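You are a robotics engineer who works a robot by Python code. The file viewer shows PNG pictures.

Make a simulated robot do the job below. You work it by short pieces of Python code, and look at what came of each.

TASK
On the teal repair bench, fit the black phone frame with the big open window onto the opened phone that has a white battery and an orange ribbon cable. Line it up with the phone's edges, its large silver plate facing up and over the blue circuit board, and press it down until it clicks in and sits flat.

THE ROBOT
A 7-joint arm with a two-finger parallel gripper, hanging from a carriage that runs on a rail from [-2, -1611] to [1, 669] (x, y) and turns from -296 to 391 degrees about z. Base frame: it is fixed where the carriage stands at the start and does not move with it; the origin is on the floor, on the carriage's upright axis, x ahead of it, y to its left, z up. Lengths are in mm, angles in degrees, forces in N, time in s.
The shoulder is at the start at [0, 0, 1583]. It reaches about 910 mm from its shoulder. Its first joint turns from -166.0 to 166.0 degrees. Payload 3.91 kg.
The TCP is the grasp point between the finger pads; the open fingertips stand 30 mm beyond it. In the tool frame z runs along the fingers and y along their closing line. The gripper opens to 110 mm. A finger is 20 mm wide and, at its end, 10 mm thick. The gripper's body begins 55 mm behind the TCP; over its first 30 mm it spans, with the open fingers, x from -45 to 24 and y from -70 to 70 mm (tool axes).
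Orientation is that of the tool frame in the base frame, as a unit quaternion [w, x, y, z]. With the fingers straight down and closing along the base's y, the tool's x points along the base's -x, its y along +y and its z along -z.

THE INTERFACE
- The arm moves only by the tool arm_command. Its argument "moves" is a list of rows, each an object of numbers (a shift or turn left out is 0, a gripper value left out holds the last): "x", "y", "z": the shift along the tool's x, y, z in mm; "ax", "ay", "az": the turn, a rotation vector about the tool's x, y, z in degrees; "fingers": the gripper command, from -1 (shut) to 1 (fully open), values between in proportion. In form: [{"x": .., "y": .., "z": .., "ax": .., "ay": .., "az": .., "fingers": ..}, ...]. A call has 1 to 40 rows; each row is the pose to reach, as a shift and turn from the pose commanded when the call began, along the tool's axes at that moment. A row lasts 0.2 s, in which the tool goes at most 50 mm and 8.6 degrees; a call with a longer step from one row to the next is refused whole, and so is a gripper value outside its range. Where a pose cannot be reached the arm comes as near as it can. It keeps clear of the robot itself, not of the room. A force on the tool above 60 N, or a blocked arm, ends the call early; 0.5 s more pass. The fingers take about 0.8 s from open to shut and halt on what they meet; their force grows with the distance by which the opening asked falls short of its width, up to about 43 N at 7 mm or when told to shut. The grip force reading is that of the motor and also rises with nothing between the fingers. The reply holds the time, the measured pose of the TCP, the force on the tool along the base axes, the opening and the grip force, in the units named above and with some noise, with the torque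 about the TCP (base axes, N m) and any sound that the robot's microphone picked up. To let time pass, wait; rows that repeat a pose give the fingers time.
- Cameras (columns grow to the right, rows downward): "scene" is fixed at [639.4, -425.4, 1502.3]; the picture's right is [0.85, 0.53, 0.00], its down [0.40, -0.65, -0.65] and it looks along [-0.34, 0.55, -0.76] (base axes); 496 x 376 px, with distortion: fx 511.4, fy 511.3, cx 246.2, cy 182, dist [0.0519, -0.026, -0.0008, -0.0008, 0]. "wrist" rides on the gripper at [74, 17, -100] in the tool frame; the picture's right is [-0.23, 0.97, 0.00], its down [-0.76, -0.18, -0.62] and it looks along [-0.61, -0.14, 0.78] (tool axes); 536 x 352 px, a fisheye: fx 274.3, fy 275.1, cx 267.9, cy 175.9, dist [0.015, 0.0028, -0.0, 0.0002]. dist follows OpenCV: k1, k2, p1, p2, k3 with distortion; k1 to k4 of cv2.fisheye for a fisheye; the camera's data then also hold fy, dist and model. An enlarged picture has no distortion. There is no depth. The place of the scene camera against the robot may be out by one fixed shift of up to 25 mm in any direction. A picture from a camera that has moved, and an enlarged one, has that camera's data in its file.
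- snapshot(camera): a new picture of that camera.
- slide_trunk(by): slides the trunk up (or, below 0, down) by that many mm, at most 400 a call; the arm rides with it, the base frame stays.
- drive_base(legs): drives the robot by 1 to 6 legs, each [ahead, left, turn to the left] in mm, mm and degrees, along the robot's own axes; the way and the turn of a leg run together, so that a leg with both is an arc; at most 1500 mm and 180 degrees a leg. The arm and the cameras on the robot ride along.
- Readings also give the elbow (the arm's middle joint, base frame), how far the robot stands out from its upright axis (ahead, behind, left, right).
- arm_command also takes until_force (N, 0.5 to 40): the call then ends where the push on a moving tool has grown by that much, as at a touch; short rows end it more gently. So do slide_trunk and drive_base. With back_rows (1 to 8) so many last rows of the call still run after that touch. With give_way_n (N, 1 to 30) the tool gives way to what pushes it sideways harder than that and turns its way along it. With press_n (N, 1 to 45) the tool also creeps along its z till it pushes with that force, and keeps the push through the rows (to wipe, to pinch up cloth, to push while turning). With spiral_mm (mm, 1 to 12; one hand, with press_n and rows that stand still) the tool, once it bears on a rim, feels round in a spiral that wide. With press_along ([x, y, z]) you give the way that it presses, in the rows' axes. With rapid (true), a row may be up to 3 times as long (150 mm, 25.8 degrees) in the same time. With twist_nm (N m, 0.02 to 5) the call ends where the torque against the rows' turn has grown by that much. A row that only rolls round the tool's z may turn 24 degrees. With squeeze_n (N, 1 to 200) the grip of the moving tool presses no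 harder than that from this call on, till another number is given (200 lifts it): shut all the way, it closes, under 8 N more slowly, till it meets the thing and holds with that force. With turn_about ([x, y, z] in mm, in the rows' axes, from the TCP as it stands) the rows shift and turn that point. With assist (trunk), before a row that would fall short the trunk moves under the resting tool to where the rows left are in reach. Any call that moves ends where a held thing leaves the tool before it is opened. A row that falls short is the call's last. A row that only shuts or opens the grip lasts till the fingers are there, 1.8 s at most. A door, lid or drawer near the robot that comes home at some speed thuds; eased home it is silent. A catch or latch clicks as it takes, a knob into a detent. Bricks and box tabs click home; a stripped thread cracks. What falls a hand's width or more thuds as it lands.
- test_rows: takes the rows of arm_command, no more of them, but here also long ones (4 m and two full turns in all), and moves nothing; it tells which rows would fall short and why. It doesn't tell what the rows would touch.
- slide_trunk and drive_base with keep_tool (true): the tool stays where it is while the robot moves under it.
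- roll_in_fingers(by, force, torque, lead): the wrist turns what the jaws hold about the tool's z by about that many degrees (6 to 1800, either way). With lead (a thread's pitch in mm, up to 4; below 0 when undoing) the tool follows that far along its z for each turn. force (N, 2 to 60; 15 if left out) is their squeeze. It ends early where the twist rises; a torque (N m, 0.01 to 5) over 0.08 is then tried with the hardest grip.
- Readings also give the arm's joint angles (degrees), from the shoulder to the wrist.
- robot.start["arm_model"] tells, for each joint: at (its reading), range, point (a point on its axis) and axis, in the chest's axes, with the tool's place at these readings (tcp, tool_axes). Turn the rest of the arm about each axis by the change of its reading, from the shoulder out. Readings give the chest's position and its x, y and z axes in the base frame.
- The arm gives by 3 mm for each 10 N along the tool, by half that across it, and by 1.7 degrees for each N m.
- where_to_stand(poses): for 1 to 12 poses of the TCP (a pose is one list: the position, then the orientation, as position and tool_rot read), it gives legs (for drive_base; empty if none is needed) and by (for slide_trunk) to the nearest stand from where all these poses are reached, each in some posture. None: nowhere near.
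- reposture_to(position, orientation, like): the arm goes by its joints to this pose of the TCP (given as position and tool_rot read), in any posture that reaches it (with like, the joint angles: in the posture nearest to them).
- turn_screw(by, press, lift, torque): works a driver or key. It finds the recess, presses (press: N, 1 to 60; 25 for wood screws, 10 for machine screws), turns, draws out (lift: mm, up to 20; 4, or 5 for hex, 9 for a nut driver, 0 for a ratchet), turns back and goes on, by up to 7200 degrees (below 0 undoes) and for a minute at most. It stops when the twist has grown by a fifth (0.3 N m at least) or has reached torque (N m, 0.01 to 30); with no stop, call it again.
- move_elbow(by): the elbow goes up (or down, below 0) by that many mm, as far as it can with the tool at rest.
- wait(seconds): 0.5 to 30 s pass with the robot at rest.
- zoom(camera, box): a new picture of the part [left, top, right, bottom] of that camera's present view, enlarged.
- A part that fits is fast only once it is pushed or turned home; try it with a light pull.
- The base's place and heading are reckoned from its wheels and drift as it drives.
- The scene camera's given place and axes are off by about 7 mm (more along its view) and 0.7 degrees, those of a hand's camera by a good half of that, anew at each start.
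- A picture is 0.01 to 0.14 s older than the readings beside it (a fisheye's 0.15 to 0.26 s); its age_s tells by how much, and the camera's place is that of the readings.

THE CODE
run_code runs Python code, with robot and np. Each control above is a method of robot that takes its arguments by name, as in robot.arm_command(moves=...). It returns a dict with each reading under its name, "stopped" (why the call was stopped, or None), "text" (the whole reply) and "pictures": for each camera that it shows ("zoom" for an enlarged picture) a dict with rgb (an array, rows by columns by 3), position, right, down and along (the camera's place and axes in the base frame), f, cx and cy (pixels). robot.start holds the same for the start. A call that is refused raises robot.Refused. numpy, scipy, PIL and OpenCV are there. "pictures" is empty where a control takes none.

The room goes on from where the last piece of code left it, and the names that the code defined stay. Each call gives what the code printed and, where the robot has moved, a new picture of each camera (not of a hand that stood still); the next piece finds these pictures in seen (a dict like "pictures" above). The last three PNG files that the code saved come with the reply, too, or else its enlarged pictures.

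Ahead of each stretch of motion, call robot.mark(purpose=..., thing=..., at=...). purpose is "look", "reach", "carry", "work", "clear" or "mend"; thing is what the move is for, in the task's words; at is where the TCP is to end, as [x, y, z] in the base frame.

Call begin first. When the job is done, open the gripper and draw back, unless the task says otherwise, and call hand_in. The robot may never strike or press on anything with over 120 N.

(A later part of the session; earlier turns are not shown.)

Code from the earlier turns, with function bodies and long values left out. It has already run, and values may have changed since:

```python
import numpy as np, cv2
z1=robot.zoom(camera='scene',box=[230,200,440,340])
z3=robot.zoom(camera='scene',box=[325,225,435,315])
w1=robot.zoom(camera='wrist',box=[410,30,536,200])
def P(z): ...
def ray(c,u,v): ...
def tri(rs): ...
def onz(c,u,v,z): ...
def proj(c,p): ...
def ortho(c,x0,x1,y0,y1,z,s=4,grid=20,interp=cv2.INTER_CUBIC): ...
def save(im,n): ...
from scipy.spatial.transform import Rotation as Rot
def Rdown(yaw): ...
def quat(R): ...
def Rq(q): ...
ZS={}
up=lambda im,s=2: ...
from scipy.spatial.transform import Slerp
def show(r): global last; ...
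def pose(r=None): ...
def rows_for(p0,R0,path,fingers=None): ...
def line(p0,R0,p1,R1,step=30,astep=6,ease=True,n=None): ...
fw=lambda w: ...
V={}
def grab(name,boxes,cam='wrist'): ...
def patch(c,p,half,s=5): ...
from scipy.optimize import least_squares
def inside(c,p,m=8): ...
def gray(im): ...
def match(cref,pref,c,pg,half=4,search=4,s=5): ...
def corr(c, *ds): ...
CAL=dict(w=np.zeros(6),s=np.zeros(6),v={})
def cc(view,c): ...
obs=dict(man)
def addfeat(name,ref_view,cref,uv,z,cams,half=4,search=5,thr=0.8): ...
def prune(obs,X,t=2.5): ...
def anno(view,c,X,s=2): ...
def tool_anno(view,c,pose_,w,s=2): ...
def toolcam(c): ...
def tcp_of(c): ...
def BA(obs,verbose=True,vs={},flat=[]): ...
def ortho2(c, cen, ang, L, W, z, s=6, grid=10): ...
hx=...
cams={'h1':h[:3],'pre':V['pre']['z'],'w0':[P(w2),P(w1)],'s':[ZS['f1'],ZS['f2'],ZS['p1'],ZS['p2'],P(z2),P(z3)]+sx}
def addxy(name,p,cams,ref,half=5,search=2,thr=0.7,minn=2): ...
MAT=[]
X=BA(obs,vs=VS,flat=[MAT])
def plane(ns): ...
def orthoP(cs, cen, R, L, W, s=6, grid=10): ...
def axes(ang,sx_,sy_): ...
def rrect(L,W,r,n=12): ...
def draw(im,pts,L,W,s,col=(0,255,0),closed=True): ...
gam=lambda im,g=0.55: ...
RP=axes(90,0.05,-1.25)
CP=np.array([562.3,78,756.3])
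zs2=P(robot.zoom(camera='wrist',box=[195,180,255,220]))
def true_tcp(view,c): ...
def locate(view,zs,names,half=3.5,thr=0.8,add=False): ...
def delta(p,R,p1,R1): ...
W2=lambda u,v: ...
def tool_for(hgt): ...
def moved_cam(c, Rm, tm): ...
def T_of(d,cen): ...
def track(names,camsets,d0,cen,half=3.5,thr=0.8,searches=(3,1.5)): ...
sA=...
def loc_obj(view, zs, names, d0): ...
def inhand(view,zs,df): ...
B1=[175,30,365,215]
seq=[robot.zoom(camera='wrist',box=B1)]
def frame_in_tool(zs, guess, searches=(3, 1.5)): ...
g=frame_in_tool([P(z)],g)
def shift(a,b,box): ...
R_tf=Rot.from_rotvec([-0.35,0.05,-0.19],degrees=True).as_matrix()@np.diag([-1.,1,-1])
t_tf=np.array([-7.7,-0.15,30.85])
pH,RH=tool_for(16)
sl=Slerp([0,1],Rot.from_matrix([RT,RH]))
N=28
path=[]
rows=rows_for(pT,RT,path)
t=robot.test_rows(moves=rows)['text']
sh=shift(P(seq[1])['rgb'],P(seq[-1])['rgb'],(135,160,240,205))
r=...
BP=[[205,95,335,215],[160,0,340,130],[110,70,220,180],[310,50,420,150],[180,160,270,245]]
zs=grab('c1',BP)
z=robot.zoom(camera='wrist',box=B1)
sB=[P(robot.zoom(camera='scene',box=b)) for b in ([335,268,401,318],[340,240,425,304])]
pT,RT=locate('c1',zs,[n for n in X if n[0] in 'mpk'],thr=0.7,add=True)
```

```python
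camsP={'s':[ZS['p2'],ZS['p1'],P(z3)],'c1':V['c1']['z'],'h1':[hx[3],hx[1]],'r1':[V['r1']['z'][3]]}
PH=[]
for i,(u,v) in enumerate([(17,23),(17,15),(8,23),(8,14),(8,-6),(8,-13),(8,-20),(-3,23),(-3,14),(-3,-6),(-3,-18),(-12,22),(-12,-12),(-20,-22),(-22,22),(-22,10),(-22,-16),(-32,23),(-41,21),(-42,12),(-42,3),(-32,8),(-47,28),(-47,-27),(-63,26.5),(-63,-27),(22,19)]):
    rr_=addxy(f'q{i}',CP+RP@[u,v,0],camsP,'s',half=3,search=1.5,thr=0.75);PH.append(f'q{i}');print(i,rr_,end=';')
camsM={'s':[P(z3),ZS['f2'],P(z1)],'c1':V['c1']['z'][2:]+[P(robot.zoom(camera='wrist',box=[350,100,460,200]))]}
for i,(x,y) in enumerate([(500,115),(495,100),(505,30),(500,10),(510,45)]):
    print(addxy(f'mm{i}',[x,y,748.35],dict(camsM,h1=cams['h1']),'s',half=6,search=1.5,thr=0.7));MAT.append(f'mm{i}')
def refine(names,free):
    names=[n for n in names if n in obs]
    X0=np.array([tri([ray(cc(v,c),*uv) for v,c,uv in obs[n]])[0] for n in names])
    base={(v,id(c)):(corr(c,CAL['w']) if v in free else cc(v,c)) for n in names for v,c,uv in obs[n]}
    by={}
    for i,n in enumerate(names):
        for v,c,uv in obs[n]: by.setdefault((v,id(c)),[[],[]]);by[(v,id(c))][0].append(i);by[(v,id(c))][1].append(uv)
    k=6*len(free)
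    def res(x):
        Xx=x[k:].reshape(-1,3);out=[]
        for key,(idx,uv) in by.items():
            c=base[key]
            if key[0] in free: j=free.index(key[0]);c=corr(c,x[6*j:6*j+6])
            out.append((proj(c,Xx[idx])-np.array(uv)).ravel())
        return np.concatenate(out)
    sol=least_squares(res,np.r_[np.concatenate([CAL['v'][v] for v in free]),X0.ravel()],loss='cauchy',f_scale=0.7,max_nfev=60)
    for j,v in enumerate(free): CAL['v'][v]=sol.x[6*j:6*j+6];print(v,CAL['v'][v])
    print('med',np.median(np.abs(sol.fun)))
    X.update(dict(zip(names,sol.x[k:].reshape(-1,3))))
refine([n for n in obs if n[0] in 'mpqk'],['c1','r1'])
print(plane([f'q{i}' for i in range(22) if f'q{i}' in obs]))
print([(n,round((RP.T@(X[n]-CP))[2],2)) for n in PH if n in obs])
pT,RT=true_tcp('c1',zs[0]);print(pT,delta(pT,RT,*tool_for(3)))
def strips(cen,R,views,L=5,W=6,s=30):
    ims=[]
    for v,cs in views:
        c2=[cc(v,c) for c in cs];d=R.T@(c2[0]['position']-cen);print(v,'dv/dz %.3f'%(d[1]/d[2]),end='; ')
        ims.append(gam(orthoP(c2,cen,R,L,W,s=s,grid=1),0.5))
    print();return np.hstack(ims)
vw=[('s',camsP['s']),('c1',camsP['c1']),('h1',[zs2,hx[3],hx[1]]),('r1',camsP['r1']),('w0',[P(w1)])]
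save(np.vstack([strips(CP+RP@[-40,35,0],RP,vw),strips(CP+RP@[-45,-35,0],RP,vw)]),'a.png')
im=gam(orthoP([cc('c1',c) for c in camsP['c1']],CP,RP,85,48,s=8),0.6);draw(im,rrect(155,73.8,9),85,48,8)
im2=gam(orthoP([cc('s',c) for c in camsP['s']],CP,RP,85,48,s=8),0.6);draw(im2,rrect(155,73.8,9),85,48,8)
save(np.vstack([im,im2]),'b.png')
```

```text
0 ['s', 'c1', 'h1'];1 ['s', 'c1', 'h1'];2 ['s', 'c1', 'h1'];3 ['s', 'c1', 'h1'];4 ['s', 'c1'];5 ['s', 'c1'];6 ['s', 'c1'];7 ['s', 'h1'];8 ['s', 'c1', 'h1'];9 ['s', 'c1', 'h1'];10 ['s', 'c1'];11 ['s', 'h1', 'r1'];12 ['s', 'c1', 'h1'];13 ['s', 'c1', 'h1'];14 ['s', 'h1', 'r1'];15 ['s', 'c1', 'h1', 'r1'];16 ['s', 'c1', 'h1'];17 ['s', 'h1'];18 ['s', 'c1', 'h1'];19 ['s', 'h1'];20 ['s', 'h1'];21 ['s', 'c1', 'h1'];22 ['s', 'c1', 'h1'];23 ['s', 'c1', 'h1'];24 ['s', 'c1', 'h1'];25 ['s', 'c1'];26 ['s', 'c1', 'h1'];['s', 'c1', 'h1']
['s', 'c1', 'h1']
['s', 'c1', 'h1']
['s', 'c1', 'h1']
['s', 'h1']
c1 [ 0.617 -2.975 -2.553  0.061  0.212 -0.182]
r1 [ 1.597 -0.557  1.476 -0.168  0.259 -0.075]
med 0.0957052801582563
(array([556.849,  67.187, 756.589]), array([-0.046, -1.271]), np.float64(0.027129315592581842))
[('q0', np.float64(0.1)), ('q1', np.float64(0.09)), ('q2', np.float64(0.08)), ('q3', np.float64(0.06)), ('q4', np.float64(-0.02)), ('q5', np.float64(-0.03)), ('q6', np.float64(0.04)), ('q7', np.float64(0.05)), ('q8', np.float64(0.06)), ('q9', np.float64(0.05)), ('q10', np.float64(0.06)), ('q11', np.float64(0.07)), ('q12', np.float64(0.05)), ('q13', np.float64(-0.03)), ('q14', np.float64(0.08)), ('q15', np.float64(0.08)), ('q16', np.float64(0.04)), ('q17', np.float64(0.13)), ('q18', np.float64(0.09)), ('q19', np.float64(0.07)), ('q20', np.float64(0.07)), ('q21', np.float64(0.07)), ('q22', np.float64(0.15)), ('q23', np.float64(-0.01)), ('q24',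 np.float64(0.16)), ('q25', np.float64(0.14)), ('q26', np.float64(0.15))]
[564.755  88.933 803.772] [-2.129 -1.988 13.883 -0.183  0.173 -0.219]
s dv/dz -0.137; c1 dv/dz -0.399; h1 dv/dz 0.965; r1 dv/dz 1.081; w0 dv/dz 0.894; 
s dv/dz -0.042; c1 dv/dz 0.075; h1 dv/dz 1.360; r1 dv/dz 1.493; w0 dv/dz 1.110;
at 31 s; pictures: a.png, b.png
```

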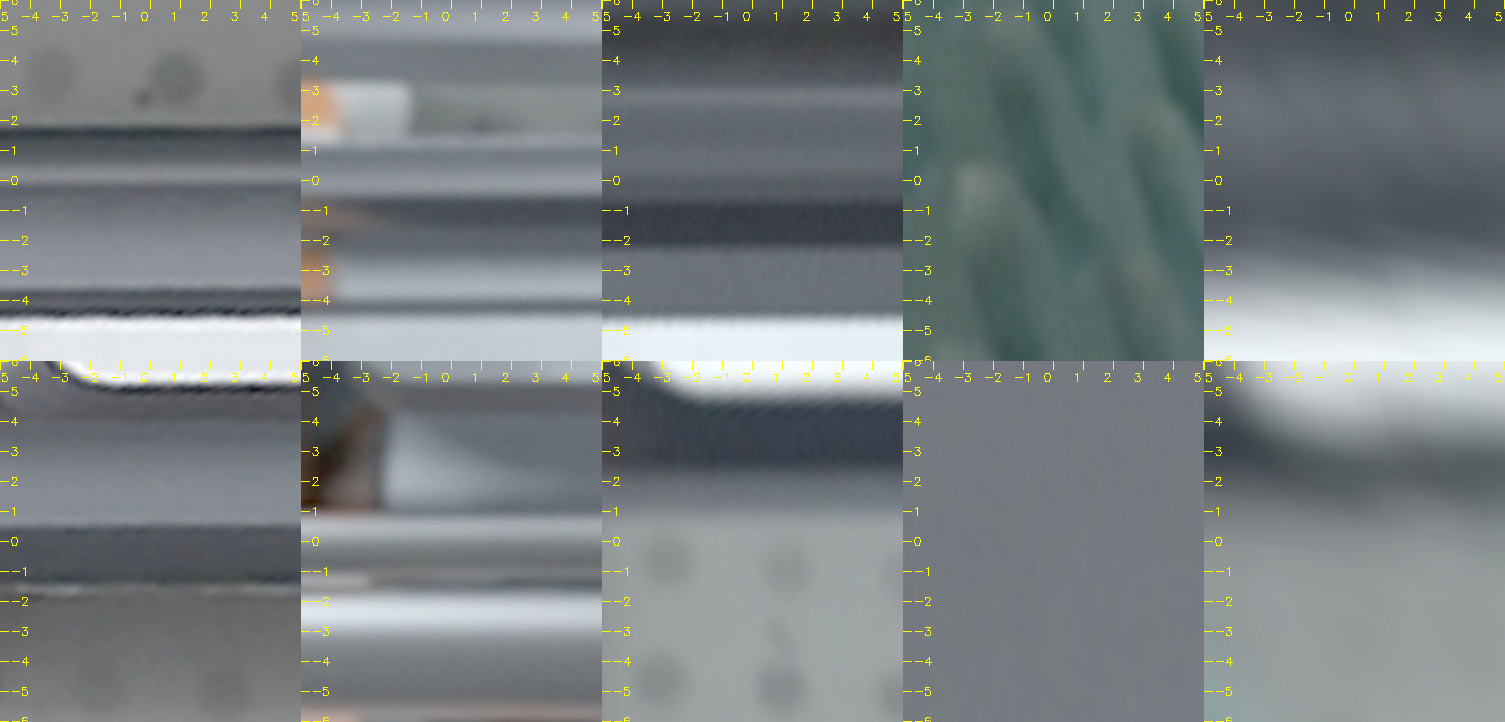

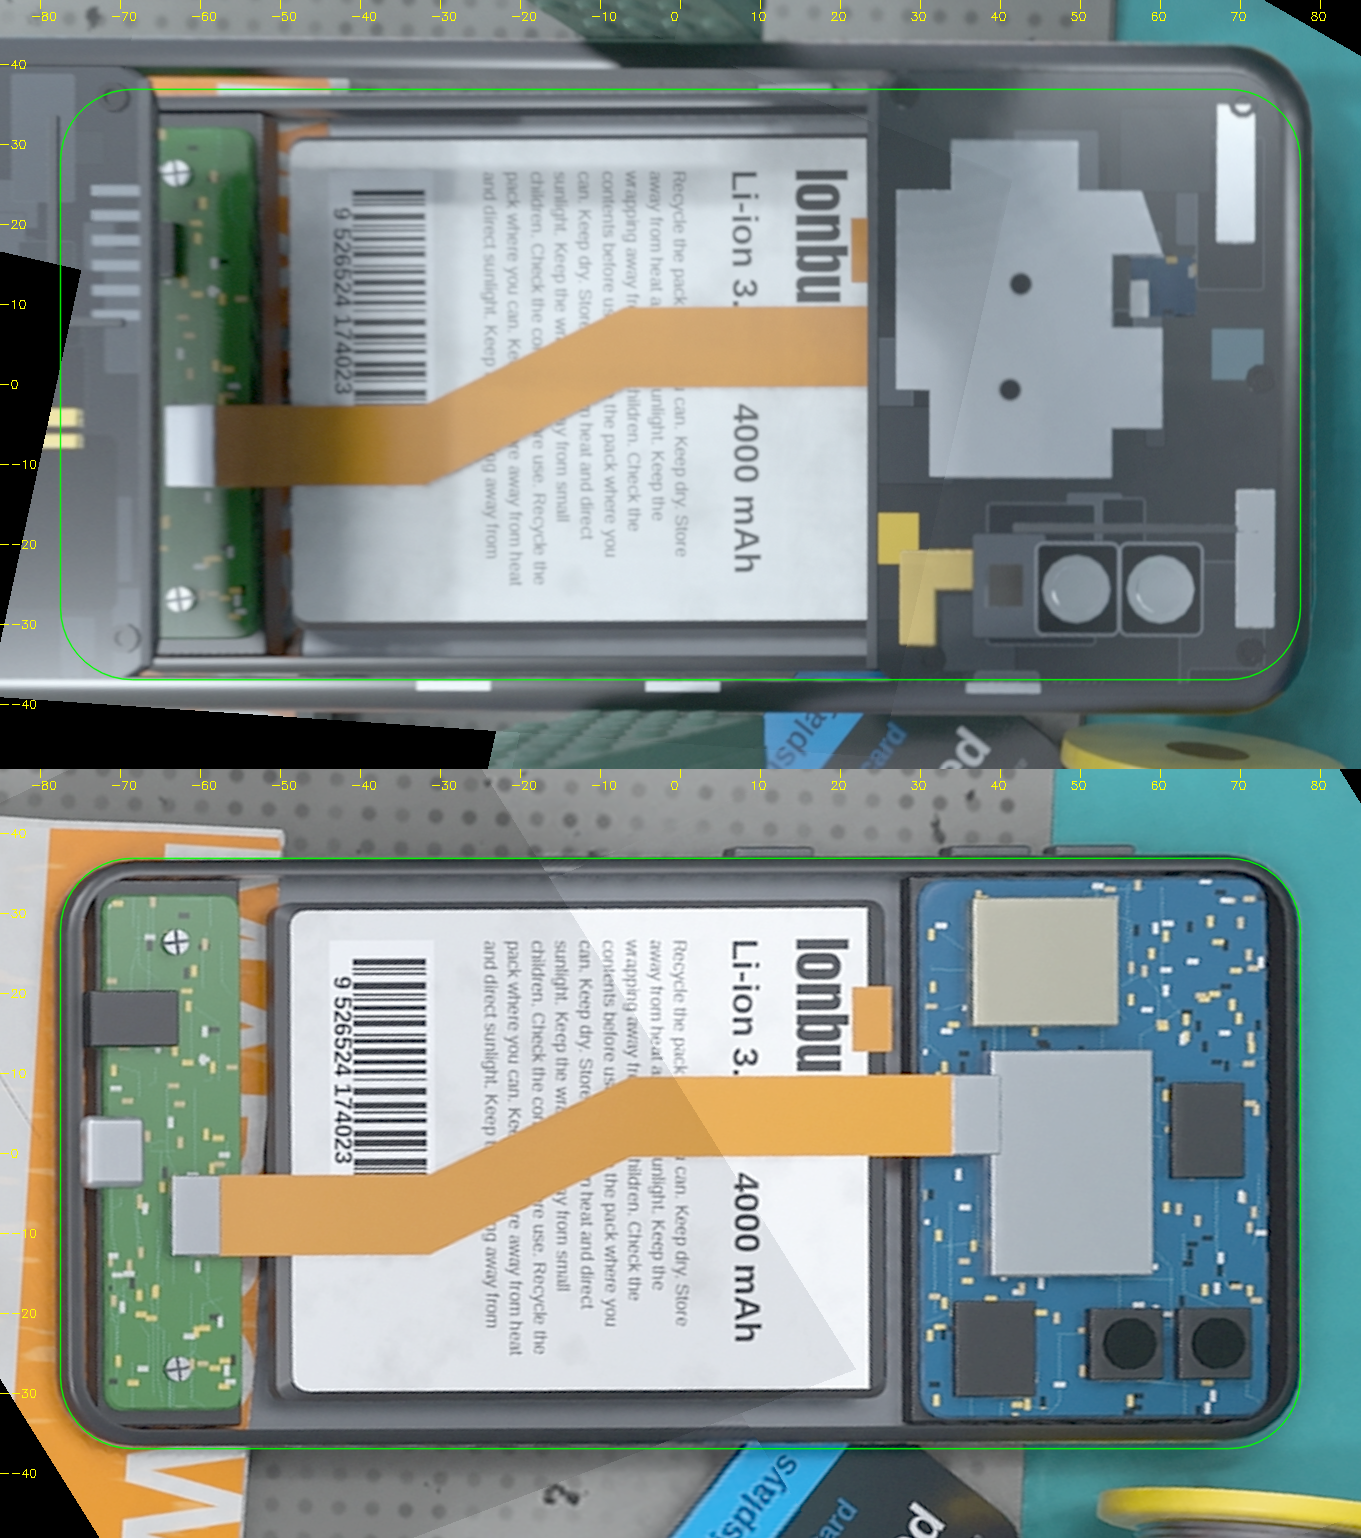

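```python
CP0,RP0=CP.copy(),RP.copy()
CP=CP0+RP0@[1.8,0.45,0];RP=axes(90.33,0.0,-1.27)
g=frame_in_tool(V['c1']['z'][:2]+[V['c1']['z'][4]],(R_tf,t_tf))
OFF=np.array([0.2,-0.12,0])
t_tf=np.array([-7.7,-0.15,30.85])+R_tf@OFF
pH,RH=tool_for(5)
print(delta(pT,RT,pH,RH))
sl=Slerp([0,1],Rot.from_matrix([RT,RH]))
path=[(pT+(pH-pT)*s_,sl(s_).as_matrix()) for s_ in (0.3,0.7,0.92,0.99,1.0)]
r=robot.arm_command(moves=rows_for(pT,RT,path));show(r)
STAT=[n for n in X if n[0] in 'mpqk' and n in obs]
def look(name,prev):
    global pT,RT
    zs=grab(name,BP+[[160,15,230,75],[265,0,335,50]])
    CAL['v'][name]=CAL['v'][prev].copy()
    pT,RT=locate(name,zs,STAT,half=3,thr=0.7);print(pT,'to seat',delta(pT,RT,*tool_for(0.8)))
    sB=[P(robot.zoom(camera='scene',box=b)) for b in ([335,268,401,318],[340,240,425,304])];V[name]['sc']=sB
    save(gam(up(zs[0]['rgb']),0.6),'a.png');save(gam(up(np.hstack([zs[5]['rgb'],zs[6]['rgb']]),1.5),0.55),'b.png')
    save(gam(up(np.hstack([c['rgb'] for c in sB]),1.7),0.6),'c.png')
    return zs
zs=look('c2','c1')
```

```text
n [18] med 0.55 d [ 0.249 -0.009 -0.405 -0.354 -0.01  -0.161]
   frame in tool: centre [-7.867 -0.32  31.262] rot [-0.083  0.289 -0.038]
[-0.124 -2.365 11.882 -0.134  0.151 -0.549]
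time_s: 32.4
position: [560.5, 83.8, 793.4]
tool_rot: [0.008, 0.708, 0.707, -0.008]
contact_force: [0.4, -0.4, 1.6]
moment: [-0.01, 0.01, 0.0]
grip_width: 73.3
gripper_force: 12.6
joint angles: [-16.6, 37.2, -3.5, 54.8, 0.9, -92.5, 109.4]
elbow: [234.0, -25.4, 1023.9]
joints allow a turn about the tool's z of: [70.0, -300.0]
trunk travel left (down, up): [-206.0, 374.0]
robot x, y, heading: [0.9, -96.6, -0.4]
stands out: [616.0, 95.0, 284.0, 94.0]
chest position: [0.8, -96.3, 1283.9]
chest axes: [[1.0, -0.0017, 0.0], [0.0017, 1.0, 0.0], [0.0, 0.0, 1.0]]
c2 n 40 med err 0.7833416550235787 d [ 1.311 -6.181 -2.052 -0.202 -0.475 -0.704]
[563.005  88.234 790.566] to seat [ 0.259 -0.672  2.853 -0.524 -0.043  0.016]
at 32 s; pictures: scene, wrist, a.png, b.png, c.png
```

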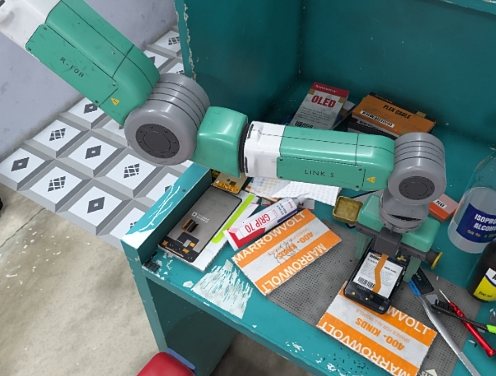

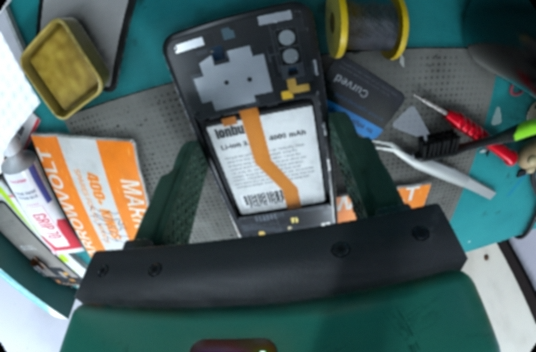

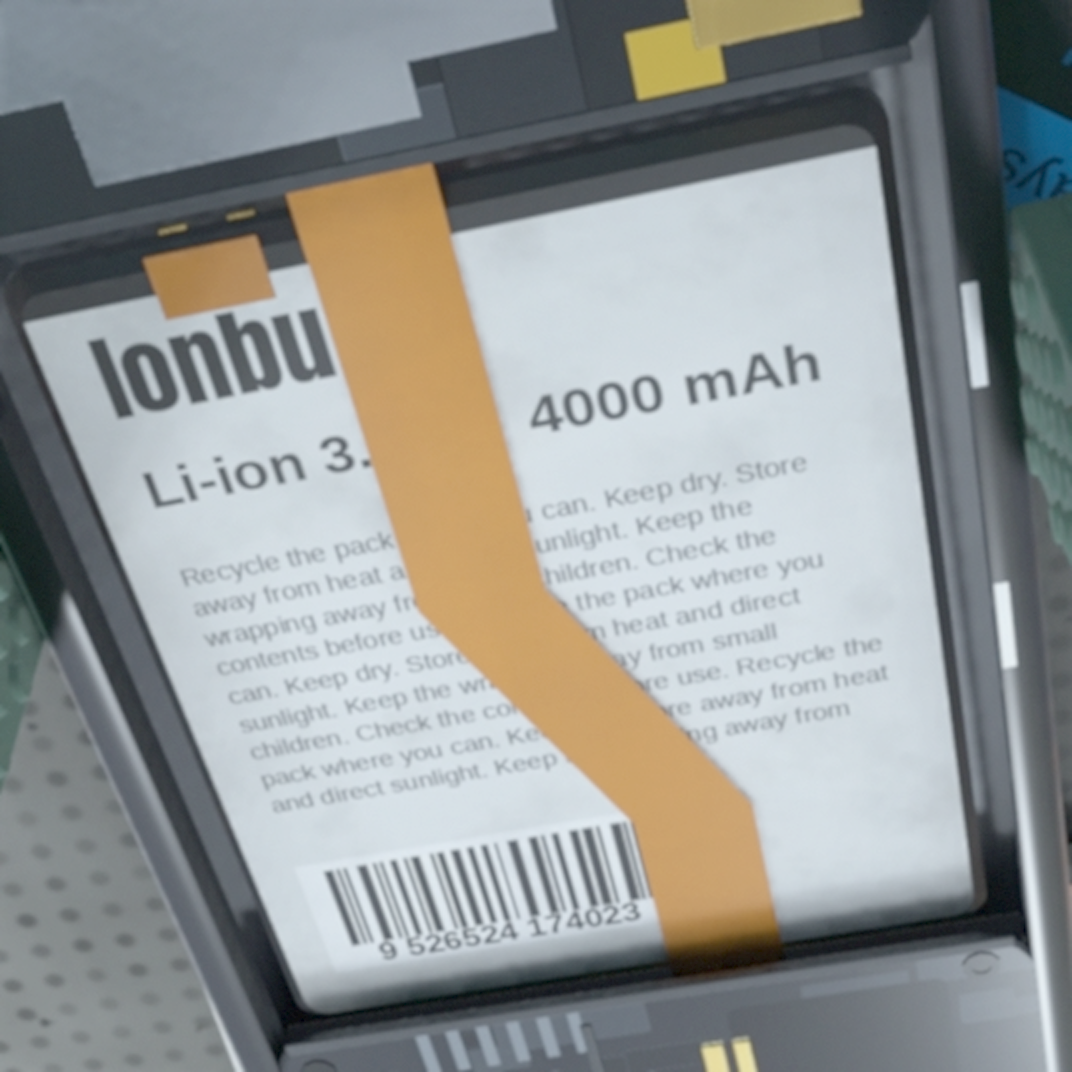

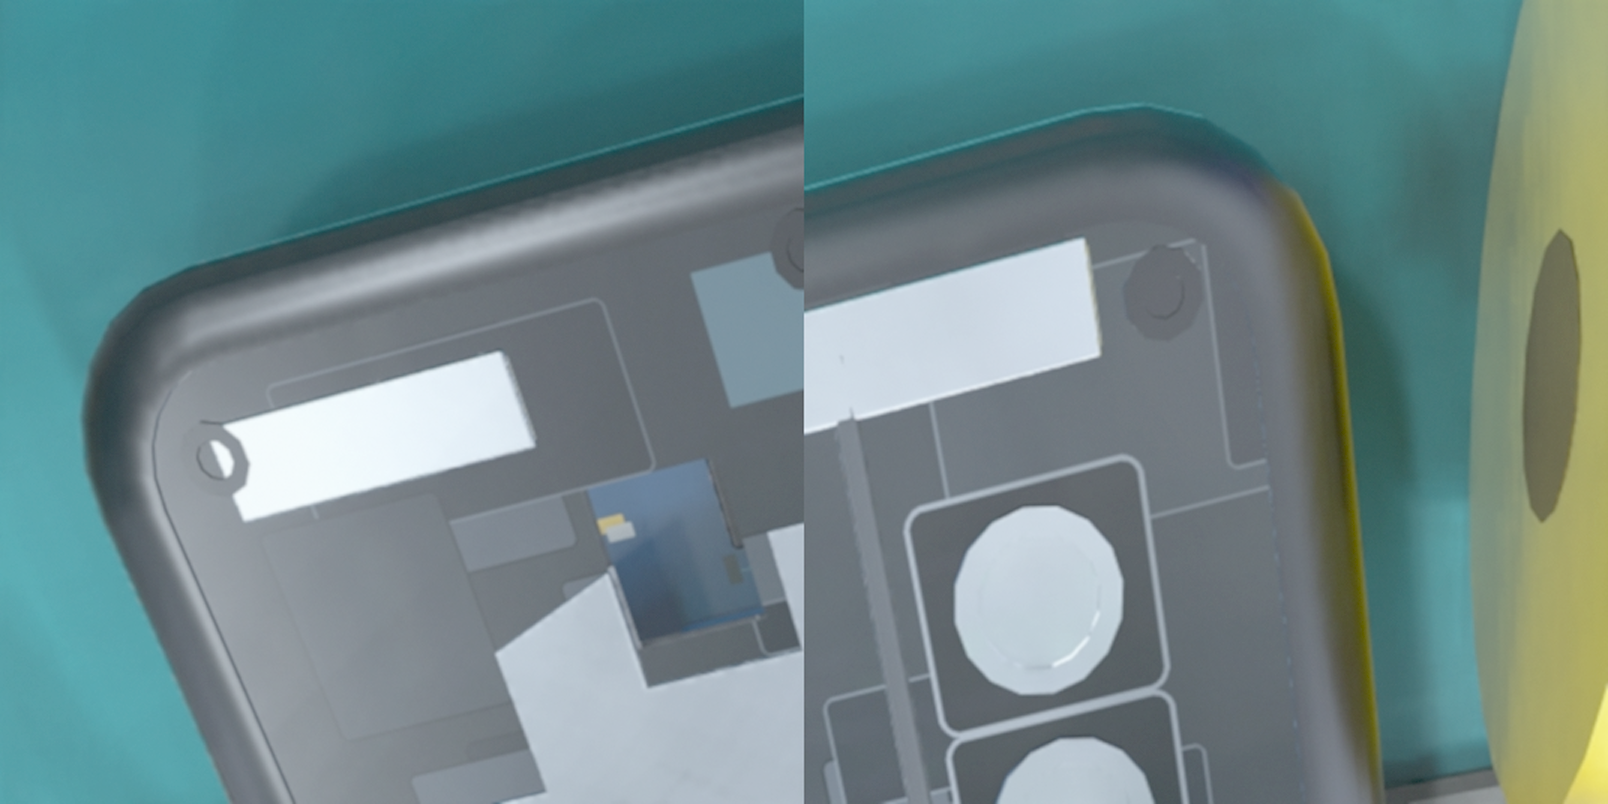

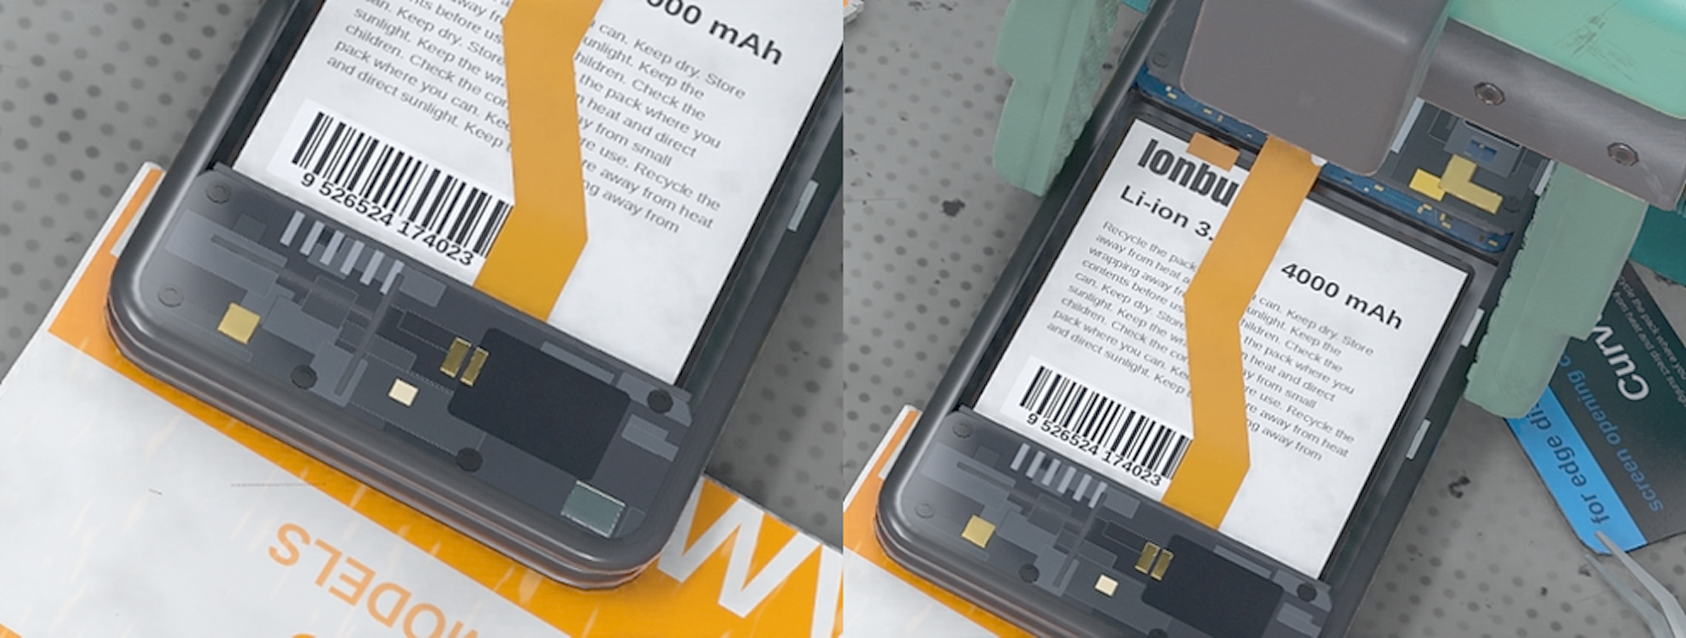

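```python
PHN=[n for n in X if n[0] in 'pq' and n in obs and n not in ('p16',)]
MATN=[n for n in MAT if n in obs]
zs=grab('c3',BP+[[160,15,230,75],[265,0,335,50]])
sB=[P(robot.zoom(camera='scene',box=b)) for b in ([335,268,401,318],[340,240,425,304],[285,240,360,300],[262,265,345,328],[315,290,420,370])];V['c3']['sc']=sB
CAL['v']['c3']=CAL['v']['c2'].copy()
print(locate('c3',zs,MATN,thr=0.7)[0])
wc=[cc('c3',c) for c in zs];scs=[cc('s',c) for c in sB]
print('mat scene',end=' ');track(MATN,[scs],np.zeros(6),np.array([484,27,748.35]),searches=(2,1))
print('phone wrist',end=' ');dP=track(PHN,[wc],np.zeros(6),CP,half=3,thr=0.75)
print('phone scene',end=' ');track(PHN,[scs],np.zeros(6),CP,half=3,thr=0.75)
print('phone both',end=' ');dP2=track(PHN,[wc,scs],np.zeros(6),CP,half=3,thr=0.75)
for nm,a,b in (('c1',ZS['p2'],V['c1']['sc'][0]),('r1',ZS['p2'],sA[4]),('c2',ZS['p2'],V['c2']['sc'][0]),('c3',ZS['p2'],sB[0])):
    print(nm,[shift(a['rgb'],b['rgb'],bx) for bx in ((0,0,70,70),(360,5,465,120),(130,300,300,372),(440,200,495,280))])
CAL['v']['c3p']=CAL['v']['c2'].copy()
pT,RT=locate('c3p',zs,PHN,half=3,thr=0.75);print(pT,'to seat',delta(pT,RT,*tool_for(0.8)))
save(gam(up(np.hstack([ZS['p2']['rgb'],sB[0]['rgb']]),1.7),0.6),'c.png')
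```

```text
numpy/_core/fromnumeric.py:3860: RuntimeWarning: Mean of empty slice.
  return _methods._mean(a, axis=axis, dtype=dtype,
numpy/_core/_methods.py:144: RuntimeWarning: invalid value encountered in scalar divide
  ret = ret.dtype.type(ret / rcount)
c3 n 0 med err nan d [ 0.  0. -0.  0.  0.  0.]
[561.512  82.739 792.659]
mat scene n [14] med 0.14 d [ 0.225 -0.613  0.987 -0.161  0.043  0.042]
phone wrist n [6] med 2.3 d [-2.569 -3.378 -2.964 -1.441 -2.697  1.665]
phone scene n [33] med 0.1 d [ 0.075 -0.374  2.828 -1.191  0.133  0.074]
phone both n [1, 33] med 0.14 d [-0.075  0.669  1.272 -1.024  0.107  0.059]
c1 [array([ 0.042, -0.062], dtype=float32), array([0.078, 0.022], dtype=float32), array([-0.209,  0.407], dtype=float32), array([-2.632, -1.922], dtype=float32)]
r1 [array([0.38 , 0.625], dtype=float32), array([0.011, 0.002], dtype=float32), array([0.003, 0.022], dtype=float32), array([ 0.013, -0.059], dtype=float32)]
c2 [array([ 0.008, -0.017], dtype=float32), array([ 2.146, -5.397], dtype=float32), array([ 0.244, -0.943], dtype=float32), array([ 0.66 , -0.074], dtype=float32)]
c3 [array([ 0.044, -0.033], dtype=float32), array([ 2.145, -5.407], dtype=float32), array([ 0.257, -0.96 ], dtype=float32), array([ 0.638, -0.135], dtype=float32)]
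c3p n 31 med err 0.18278837592594477 d [-0.338 -5.123 -2.044  0.15   0.068 -0.262]
[562.54   88.128 790.702] to seat [ 0.357 -0.245  2.978  0.237 -0.231  0.012]
at 32 s; pictures: c.png
```

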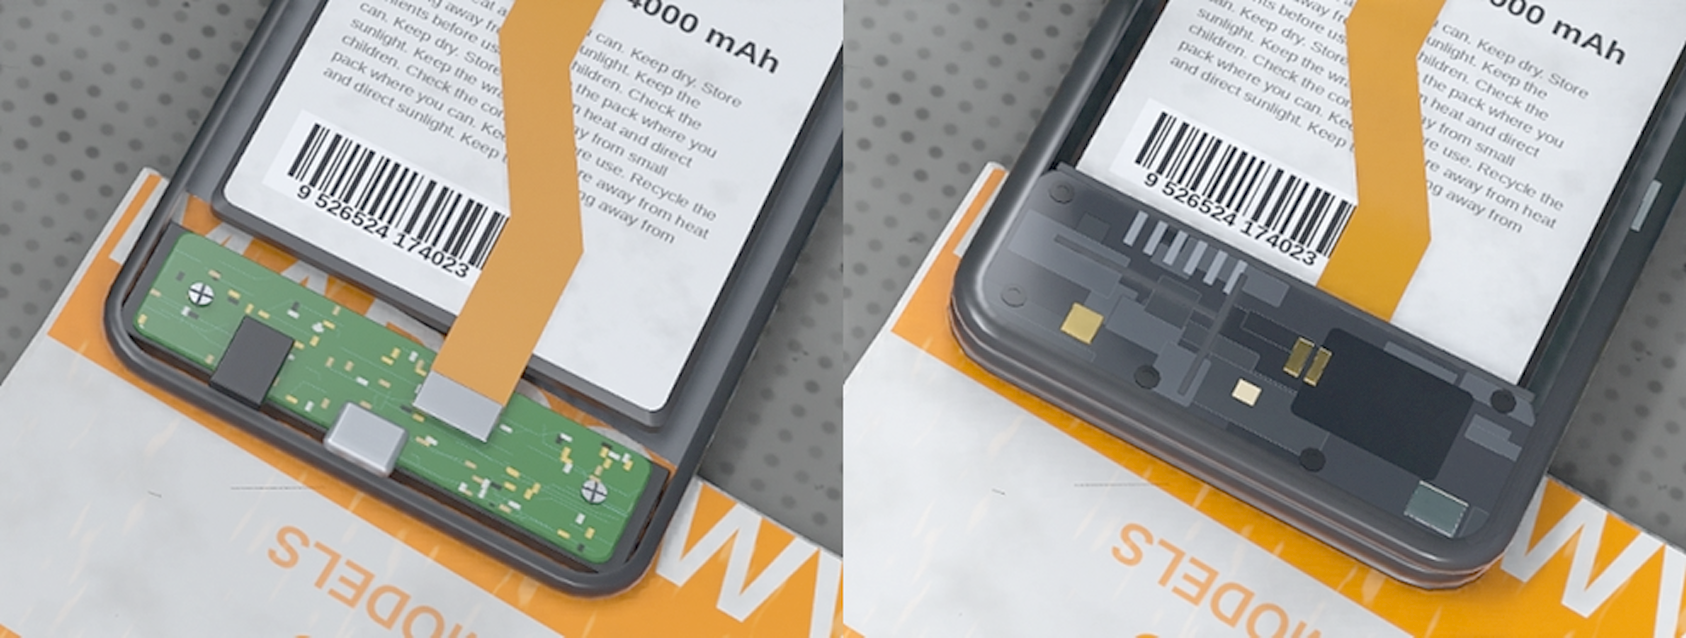

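```python
r=robot.wait(seconds=0.5);show(r)
def look2(name,prevm,prevp,dP0):
    global pT,RT,pW,RW,dP
    zs=grab(name,BP+[[160,15,230,75],[265,0,335,50]])
    sB=[P(robot.zoom(camera='scene',box=b)) for b in ([335,268,401,318],[340,240,425,304],[315,290,420,370])];V[name]['sc']=sB
    CAL['v'][name+'p']=CAL['v'][prevp].copy()
    pT,RT=locate(name+'p',zs,PHN,half=3,thr=0.75);print('to seat',delta(pT,RT,*tool_for(0.8)))
    CAL['v'][name]=CAL['v'][prevm].copy()
    try:
        print('mat',end=' ');dm=track(MATN,[[cc(name,c) for c in zs]],np.zeros(6),CP,thr=0.7,searches=(2.2,1.2))
        wc=[moved_cam(cc(name,c),*T_of(dm,CP)) for c in zs];scs=[cc('s',c) for c in sB]
        print('phone wrist',end=' ');track(PHN,[wc],dP0,CP,half=3,thr=0.75)
        print('phone both',end=' ');dP=track(PHN,[wc,scs],dP0,CP,half=3,thr=0.75)
    except Exception as e: print('fail',e)
    print('scene shifts',[shift(ZS['p2']['rgb'],sB[0]['rgb'],bx) for bx in ((0,0,70,70),(360,5,465,120),(130,300,300,372))])
    z=P(robot.zoom(camera='wrist',box=B1));V[name]['B1']=z
    print('in hand',[shift(P(seq[-1])['rgb'],z['rgb'],bx) for bx in ((135,160,240,205),(280,20,355,135),(225,512,345,535),(5,40,100,92))])
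    save(gam(up(zs[0]['rgb']),0.6),'a.png');save(gam(up(np.hstack([zs[5]['rgb'],zs[6]['rgb']]),1.5),0.55),'b.png')
    save(gam(up(np.hstack([c['rgb'] for c in sB[:2]]),1.7),0.6),'c.png')
    return zs
zs=look2('c4','c1','c3p',np.array([0,0,2.3,-1,0,0]))
```

```text
time_s: 32.9
position: [560.5, 83.8, 793.3]
tool_rot: [0.008, 0.708, 0.707, -0.008]
contact_force: [0.4, 0.0, 1.8]
mean force: [-0.57, -0.16, 0.66]
moment: [-0.05, 0.0, -0.02]
grip_width: 73.3
gripper_force: 13.0
joint angles: [-16.6, 37.2, -3.5, 54.8, 0.8, -92.5, 109.4]
elbow: [234.0, -25.4, 1023.9]
trunk travel left (down, up): [-206.0, 374.0]
robot x, y, heading: [0.9, -96.6, -0.4]
stands out: [616.0, 95.0, 284.0, 94.0]
chest position: [0.8, -96.3, 1283.9]
chest axes: [[1.0, -0.0017, 0.0], [0.0017, 1.0, 0.0], [0.0, 0.0, 1.0]]
c4p n 34 med err 0.20978042628692017 d [-0.298 -3.764 -1.061  0.858  0.07  -0.232]
to seat [ 0.73  -0.185  2.039  0.404 -0.877 -0.006]
mat n [3] med 0.0 d [ 1.272  2.22   0.846  0.764  0.1   -0.177]
phone wrist n [8] med 4.66 d [ 1.725 -2.471  1.601 -1.492  2.251 -1.819]
phone both n [7, 33] med 0.21 d [ 0.154 -0.754  3.362 -1.363  0.185  0.148]
scene shifts [array([ 0.034, -0.028], dtype=float32), array([ 2.205, -5.318], dtype=float32), array([ 0.295, -0.917], dtype=float32)]
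in hand [array([0.039, 0.065], dtype=float32), array([-0.115,  0.035], dtype=float32), array([0.034, 0.142], dtype=float32), array([-0.081,  0.029], dtype=float32)]
at 33 s; pictures: scene, wrist, a.png, b.png, c.png
```

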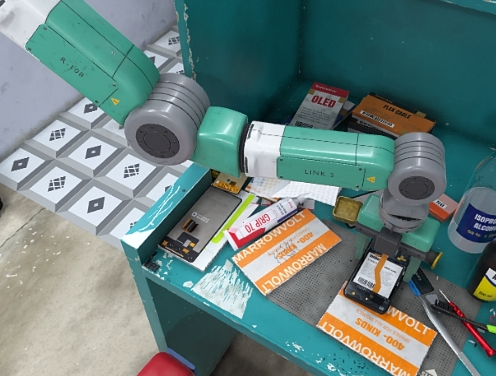

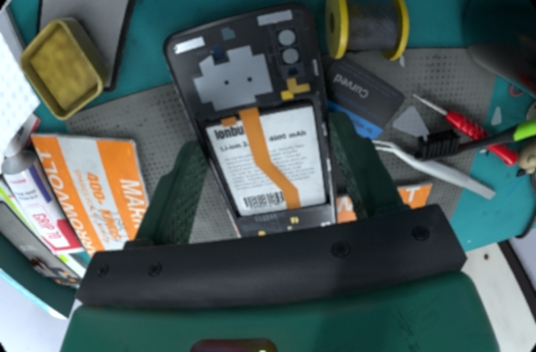

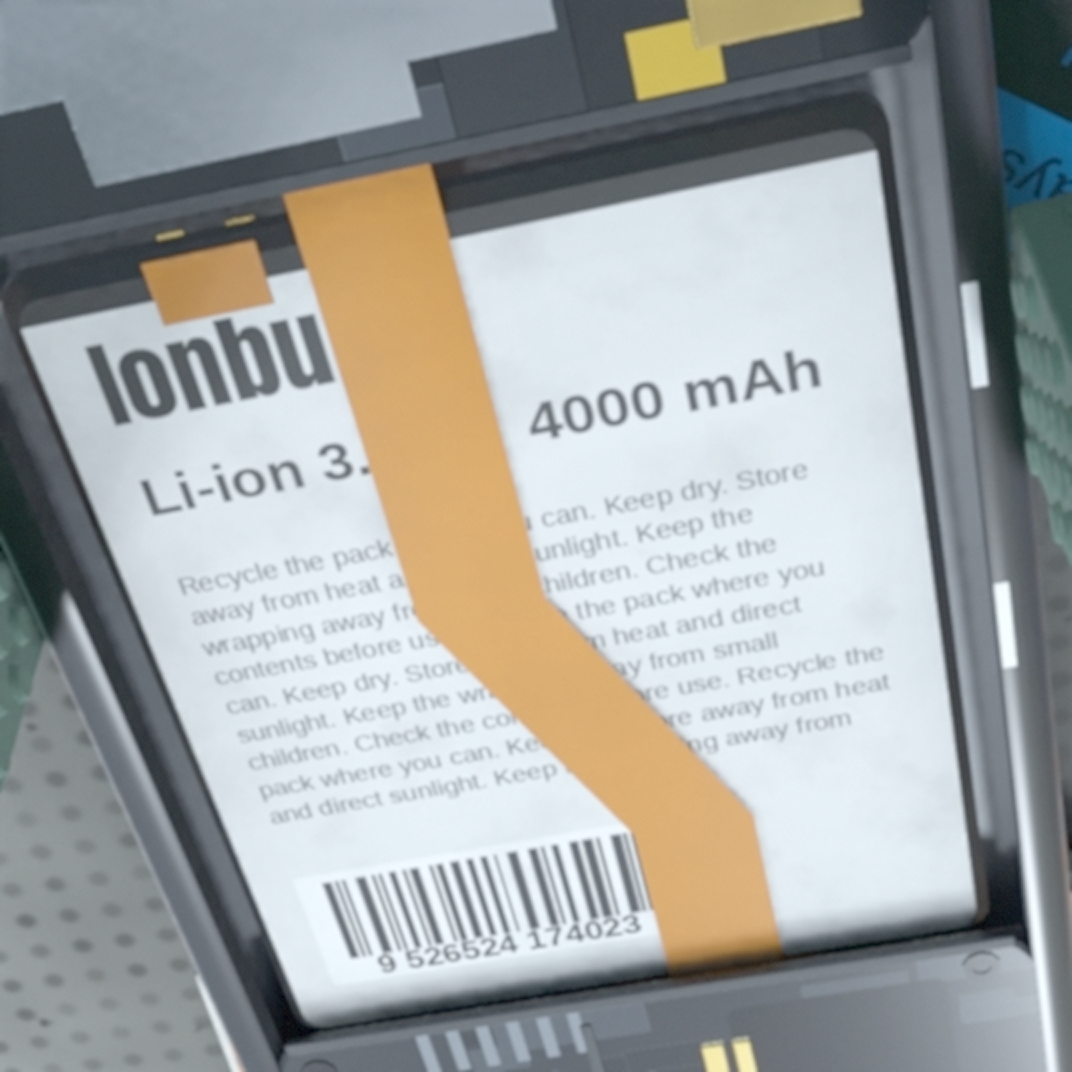

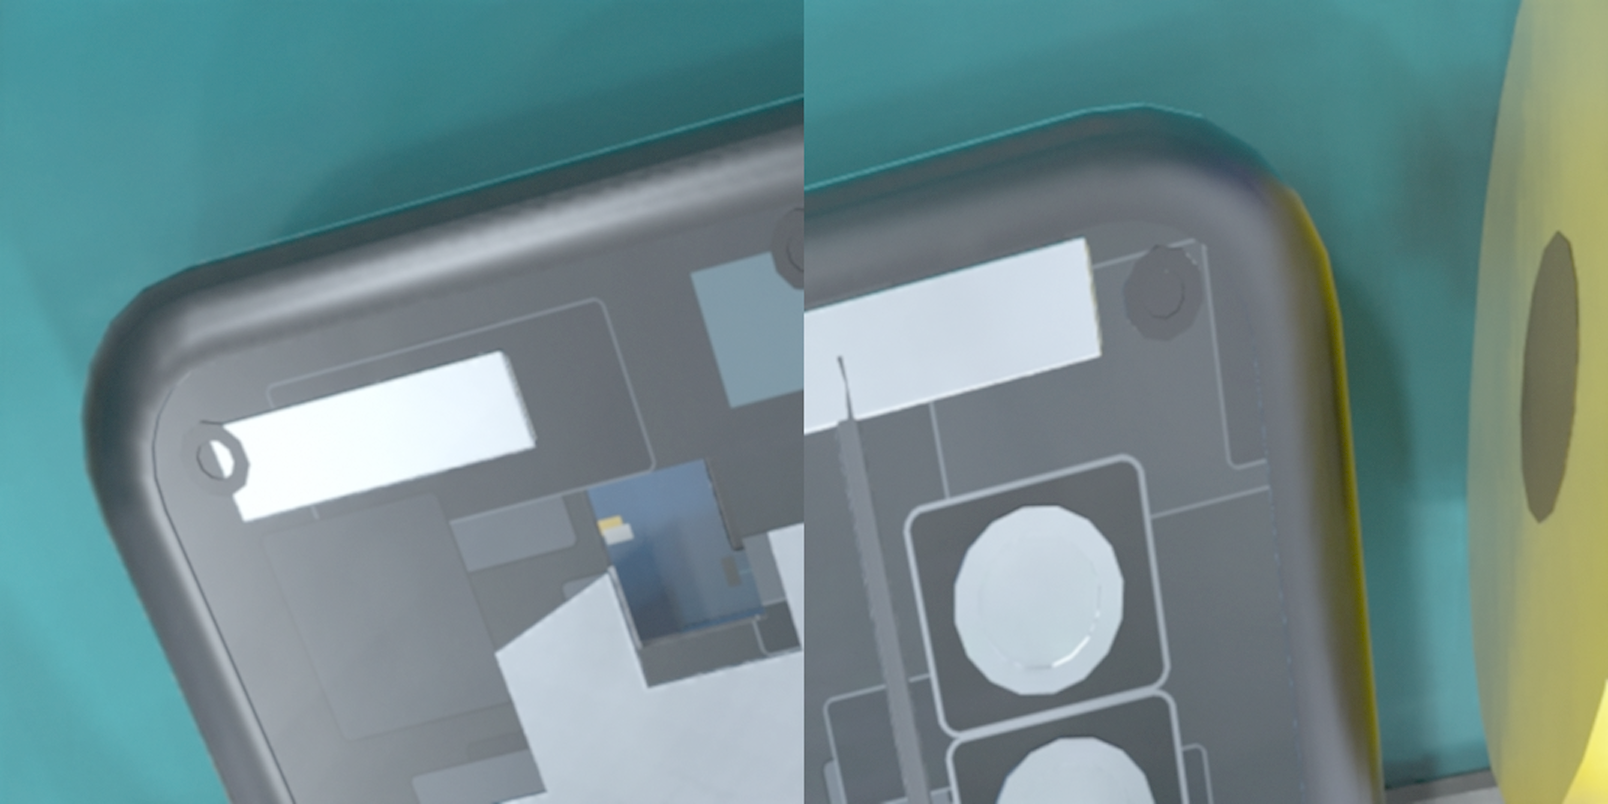

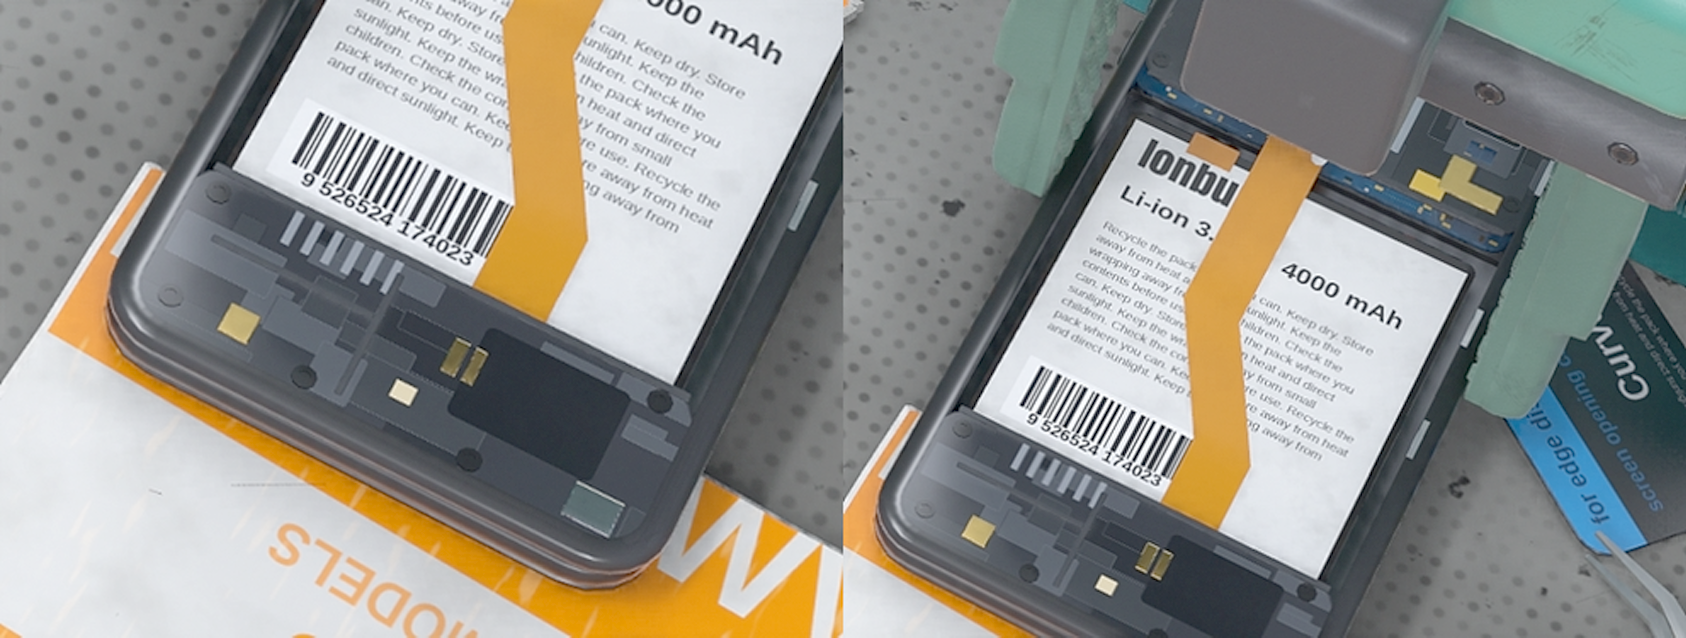

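```python
robot.mark(purpose='work',thing='black phone frame',at=[560.3,84.4,789])
rows=[dict(x=0.35,y=-0.15,ax=0.15,ay=-0.5,z=0.5)]+[dict(x=0.65,y=-0.22,ax=0.3,ay=-0.9,z=z) for z in (1.2,2,2.8,3.6,4.4,5.2,6,6.8,7.6)]
r=robot.arm_command(moves=rows,until_force=14);show(r)
zs=look2('c5','c1','c4p',np.array([0,0,2.3,-1,0,0]))
```

```text
time_s: 35.7
position: [559.7, 83.6, 791.3]
tool_rot: [0.011, 0.707, 0.707, -0.016]
contact_force: [-0.2, 0.2, 1.3]
moment: [-0.04, 0.06, 0.03]
grip_width: 73.3
gripper_force: 12.7
joint angles: [-16.8, 37.7, -3.7, 53.8, 0.4, -92.4, 109.7]
elbow: [237.5, -23.3, 1022.5]
joints allow a turn about the tool's z of: [70.0, -300.0]
trunk travel left (down, up): [-206.0, 374.0]
robot x, y, heading: [0.9, -96.6, -0.4]
stands out: [617.0, 95.0, 286.0, 94.0]
chest position: [0.8, -96.2, 1283.7]
chest axes: [[1.0, -0.0017, 0.0], [0.0017, 1.0, 0.0001], [0.0, -0.0001, 1.0]]
heard: snap
stopped in row 10: the force on the tool changed by as much as was asked; the commanded pose now lies on the row's line, as far along as the tool got
c5p n 35 med err 0.2120373037143581 d [ 0.898 -2.491 -0.818  0.849  0.108 -0.306]
to seat [ 0.544  0.119  0.467  0.102 -0.163 -0.005]
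mat n [7] med 0.11 d [-0.113 -0.758  0.161  0.208  0.044 -0.036]
phone wrist n [35] med 0.21 d [ 0.091  0.466  2.069 -1.046 -0.049  0.017]
phone both n [34, 33] med 0.41 d [ 0.152  0.533  2.159 -1.041 -0.064  0.047]
scene shifts [array([ 0.537, -0.007], dtype=float32), array([ 4.   , -6.299], dtype=float32), array([ 4.148, -0.963], dtype=float32)]
in hand [array([-0.023, -0.034], dtype=float32), array([-0.077, -0.097], dtype=float32), array([0.296, 1.487], dtype=float32), array([ 0.093, -0.051], dtype=float32)]
at 36 s; pictures: scene, wrist, a.png, b.png, c.png
```

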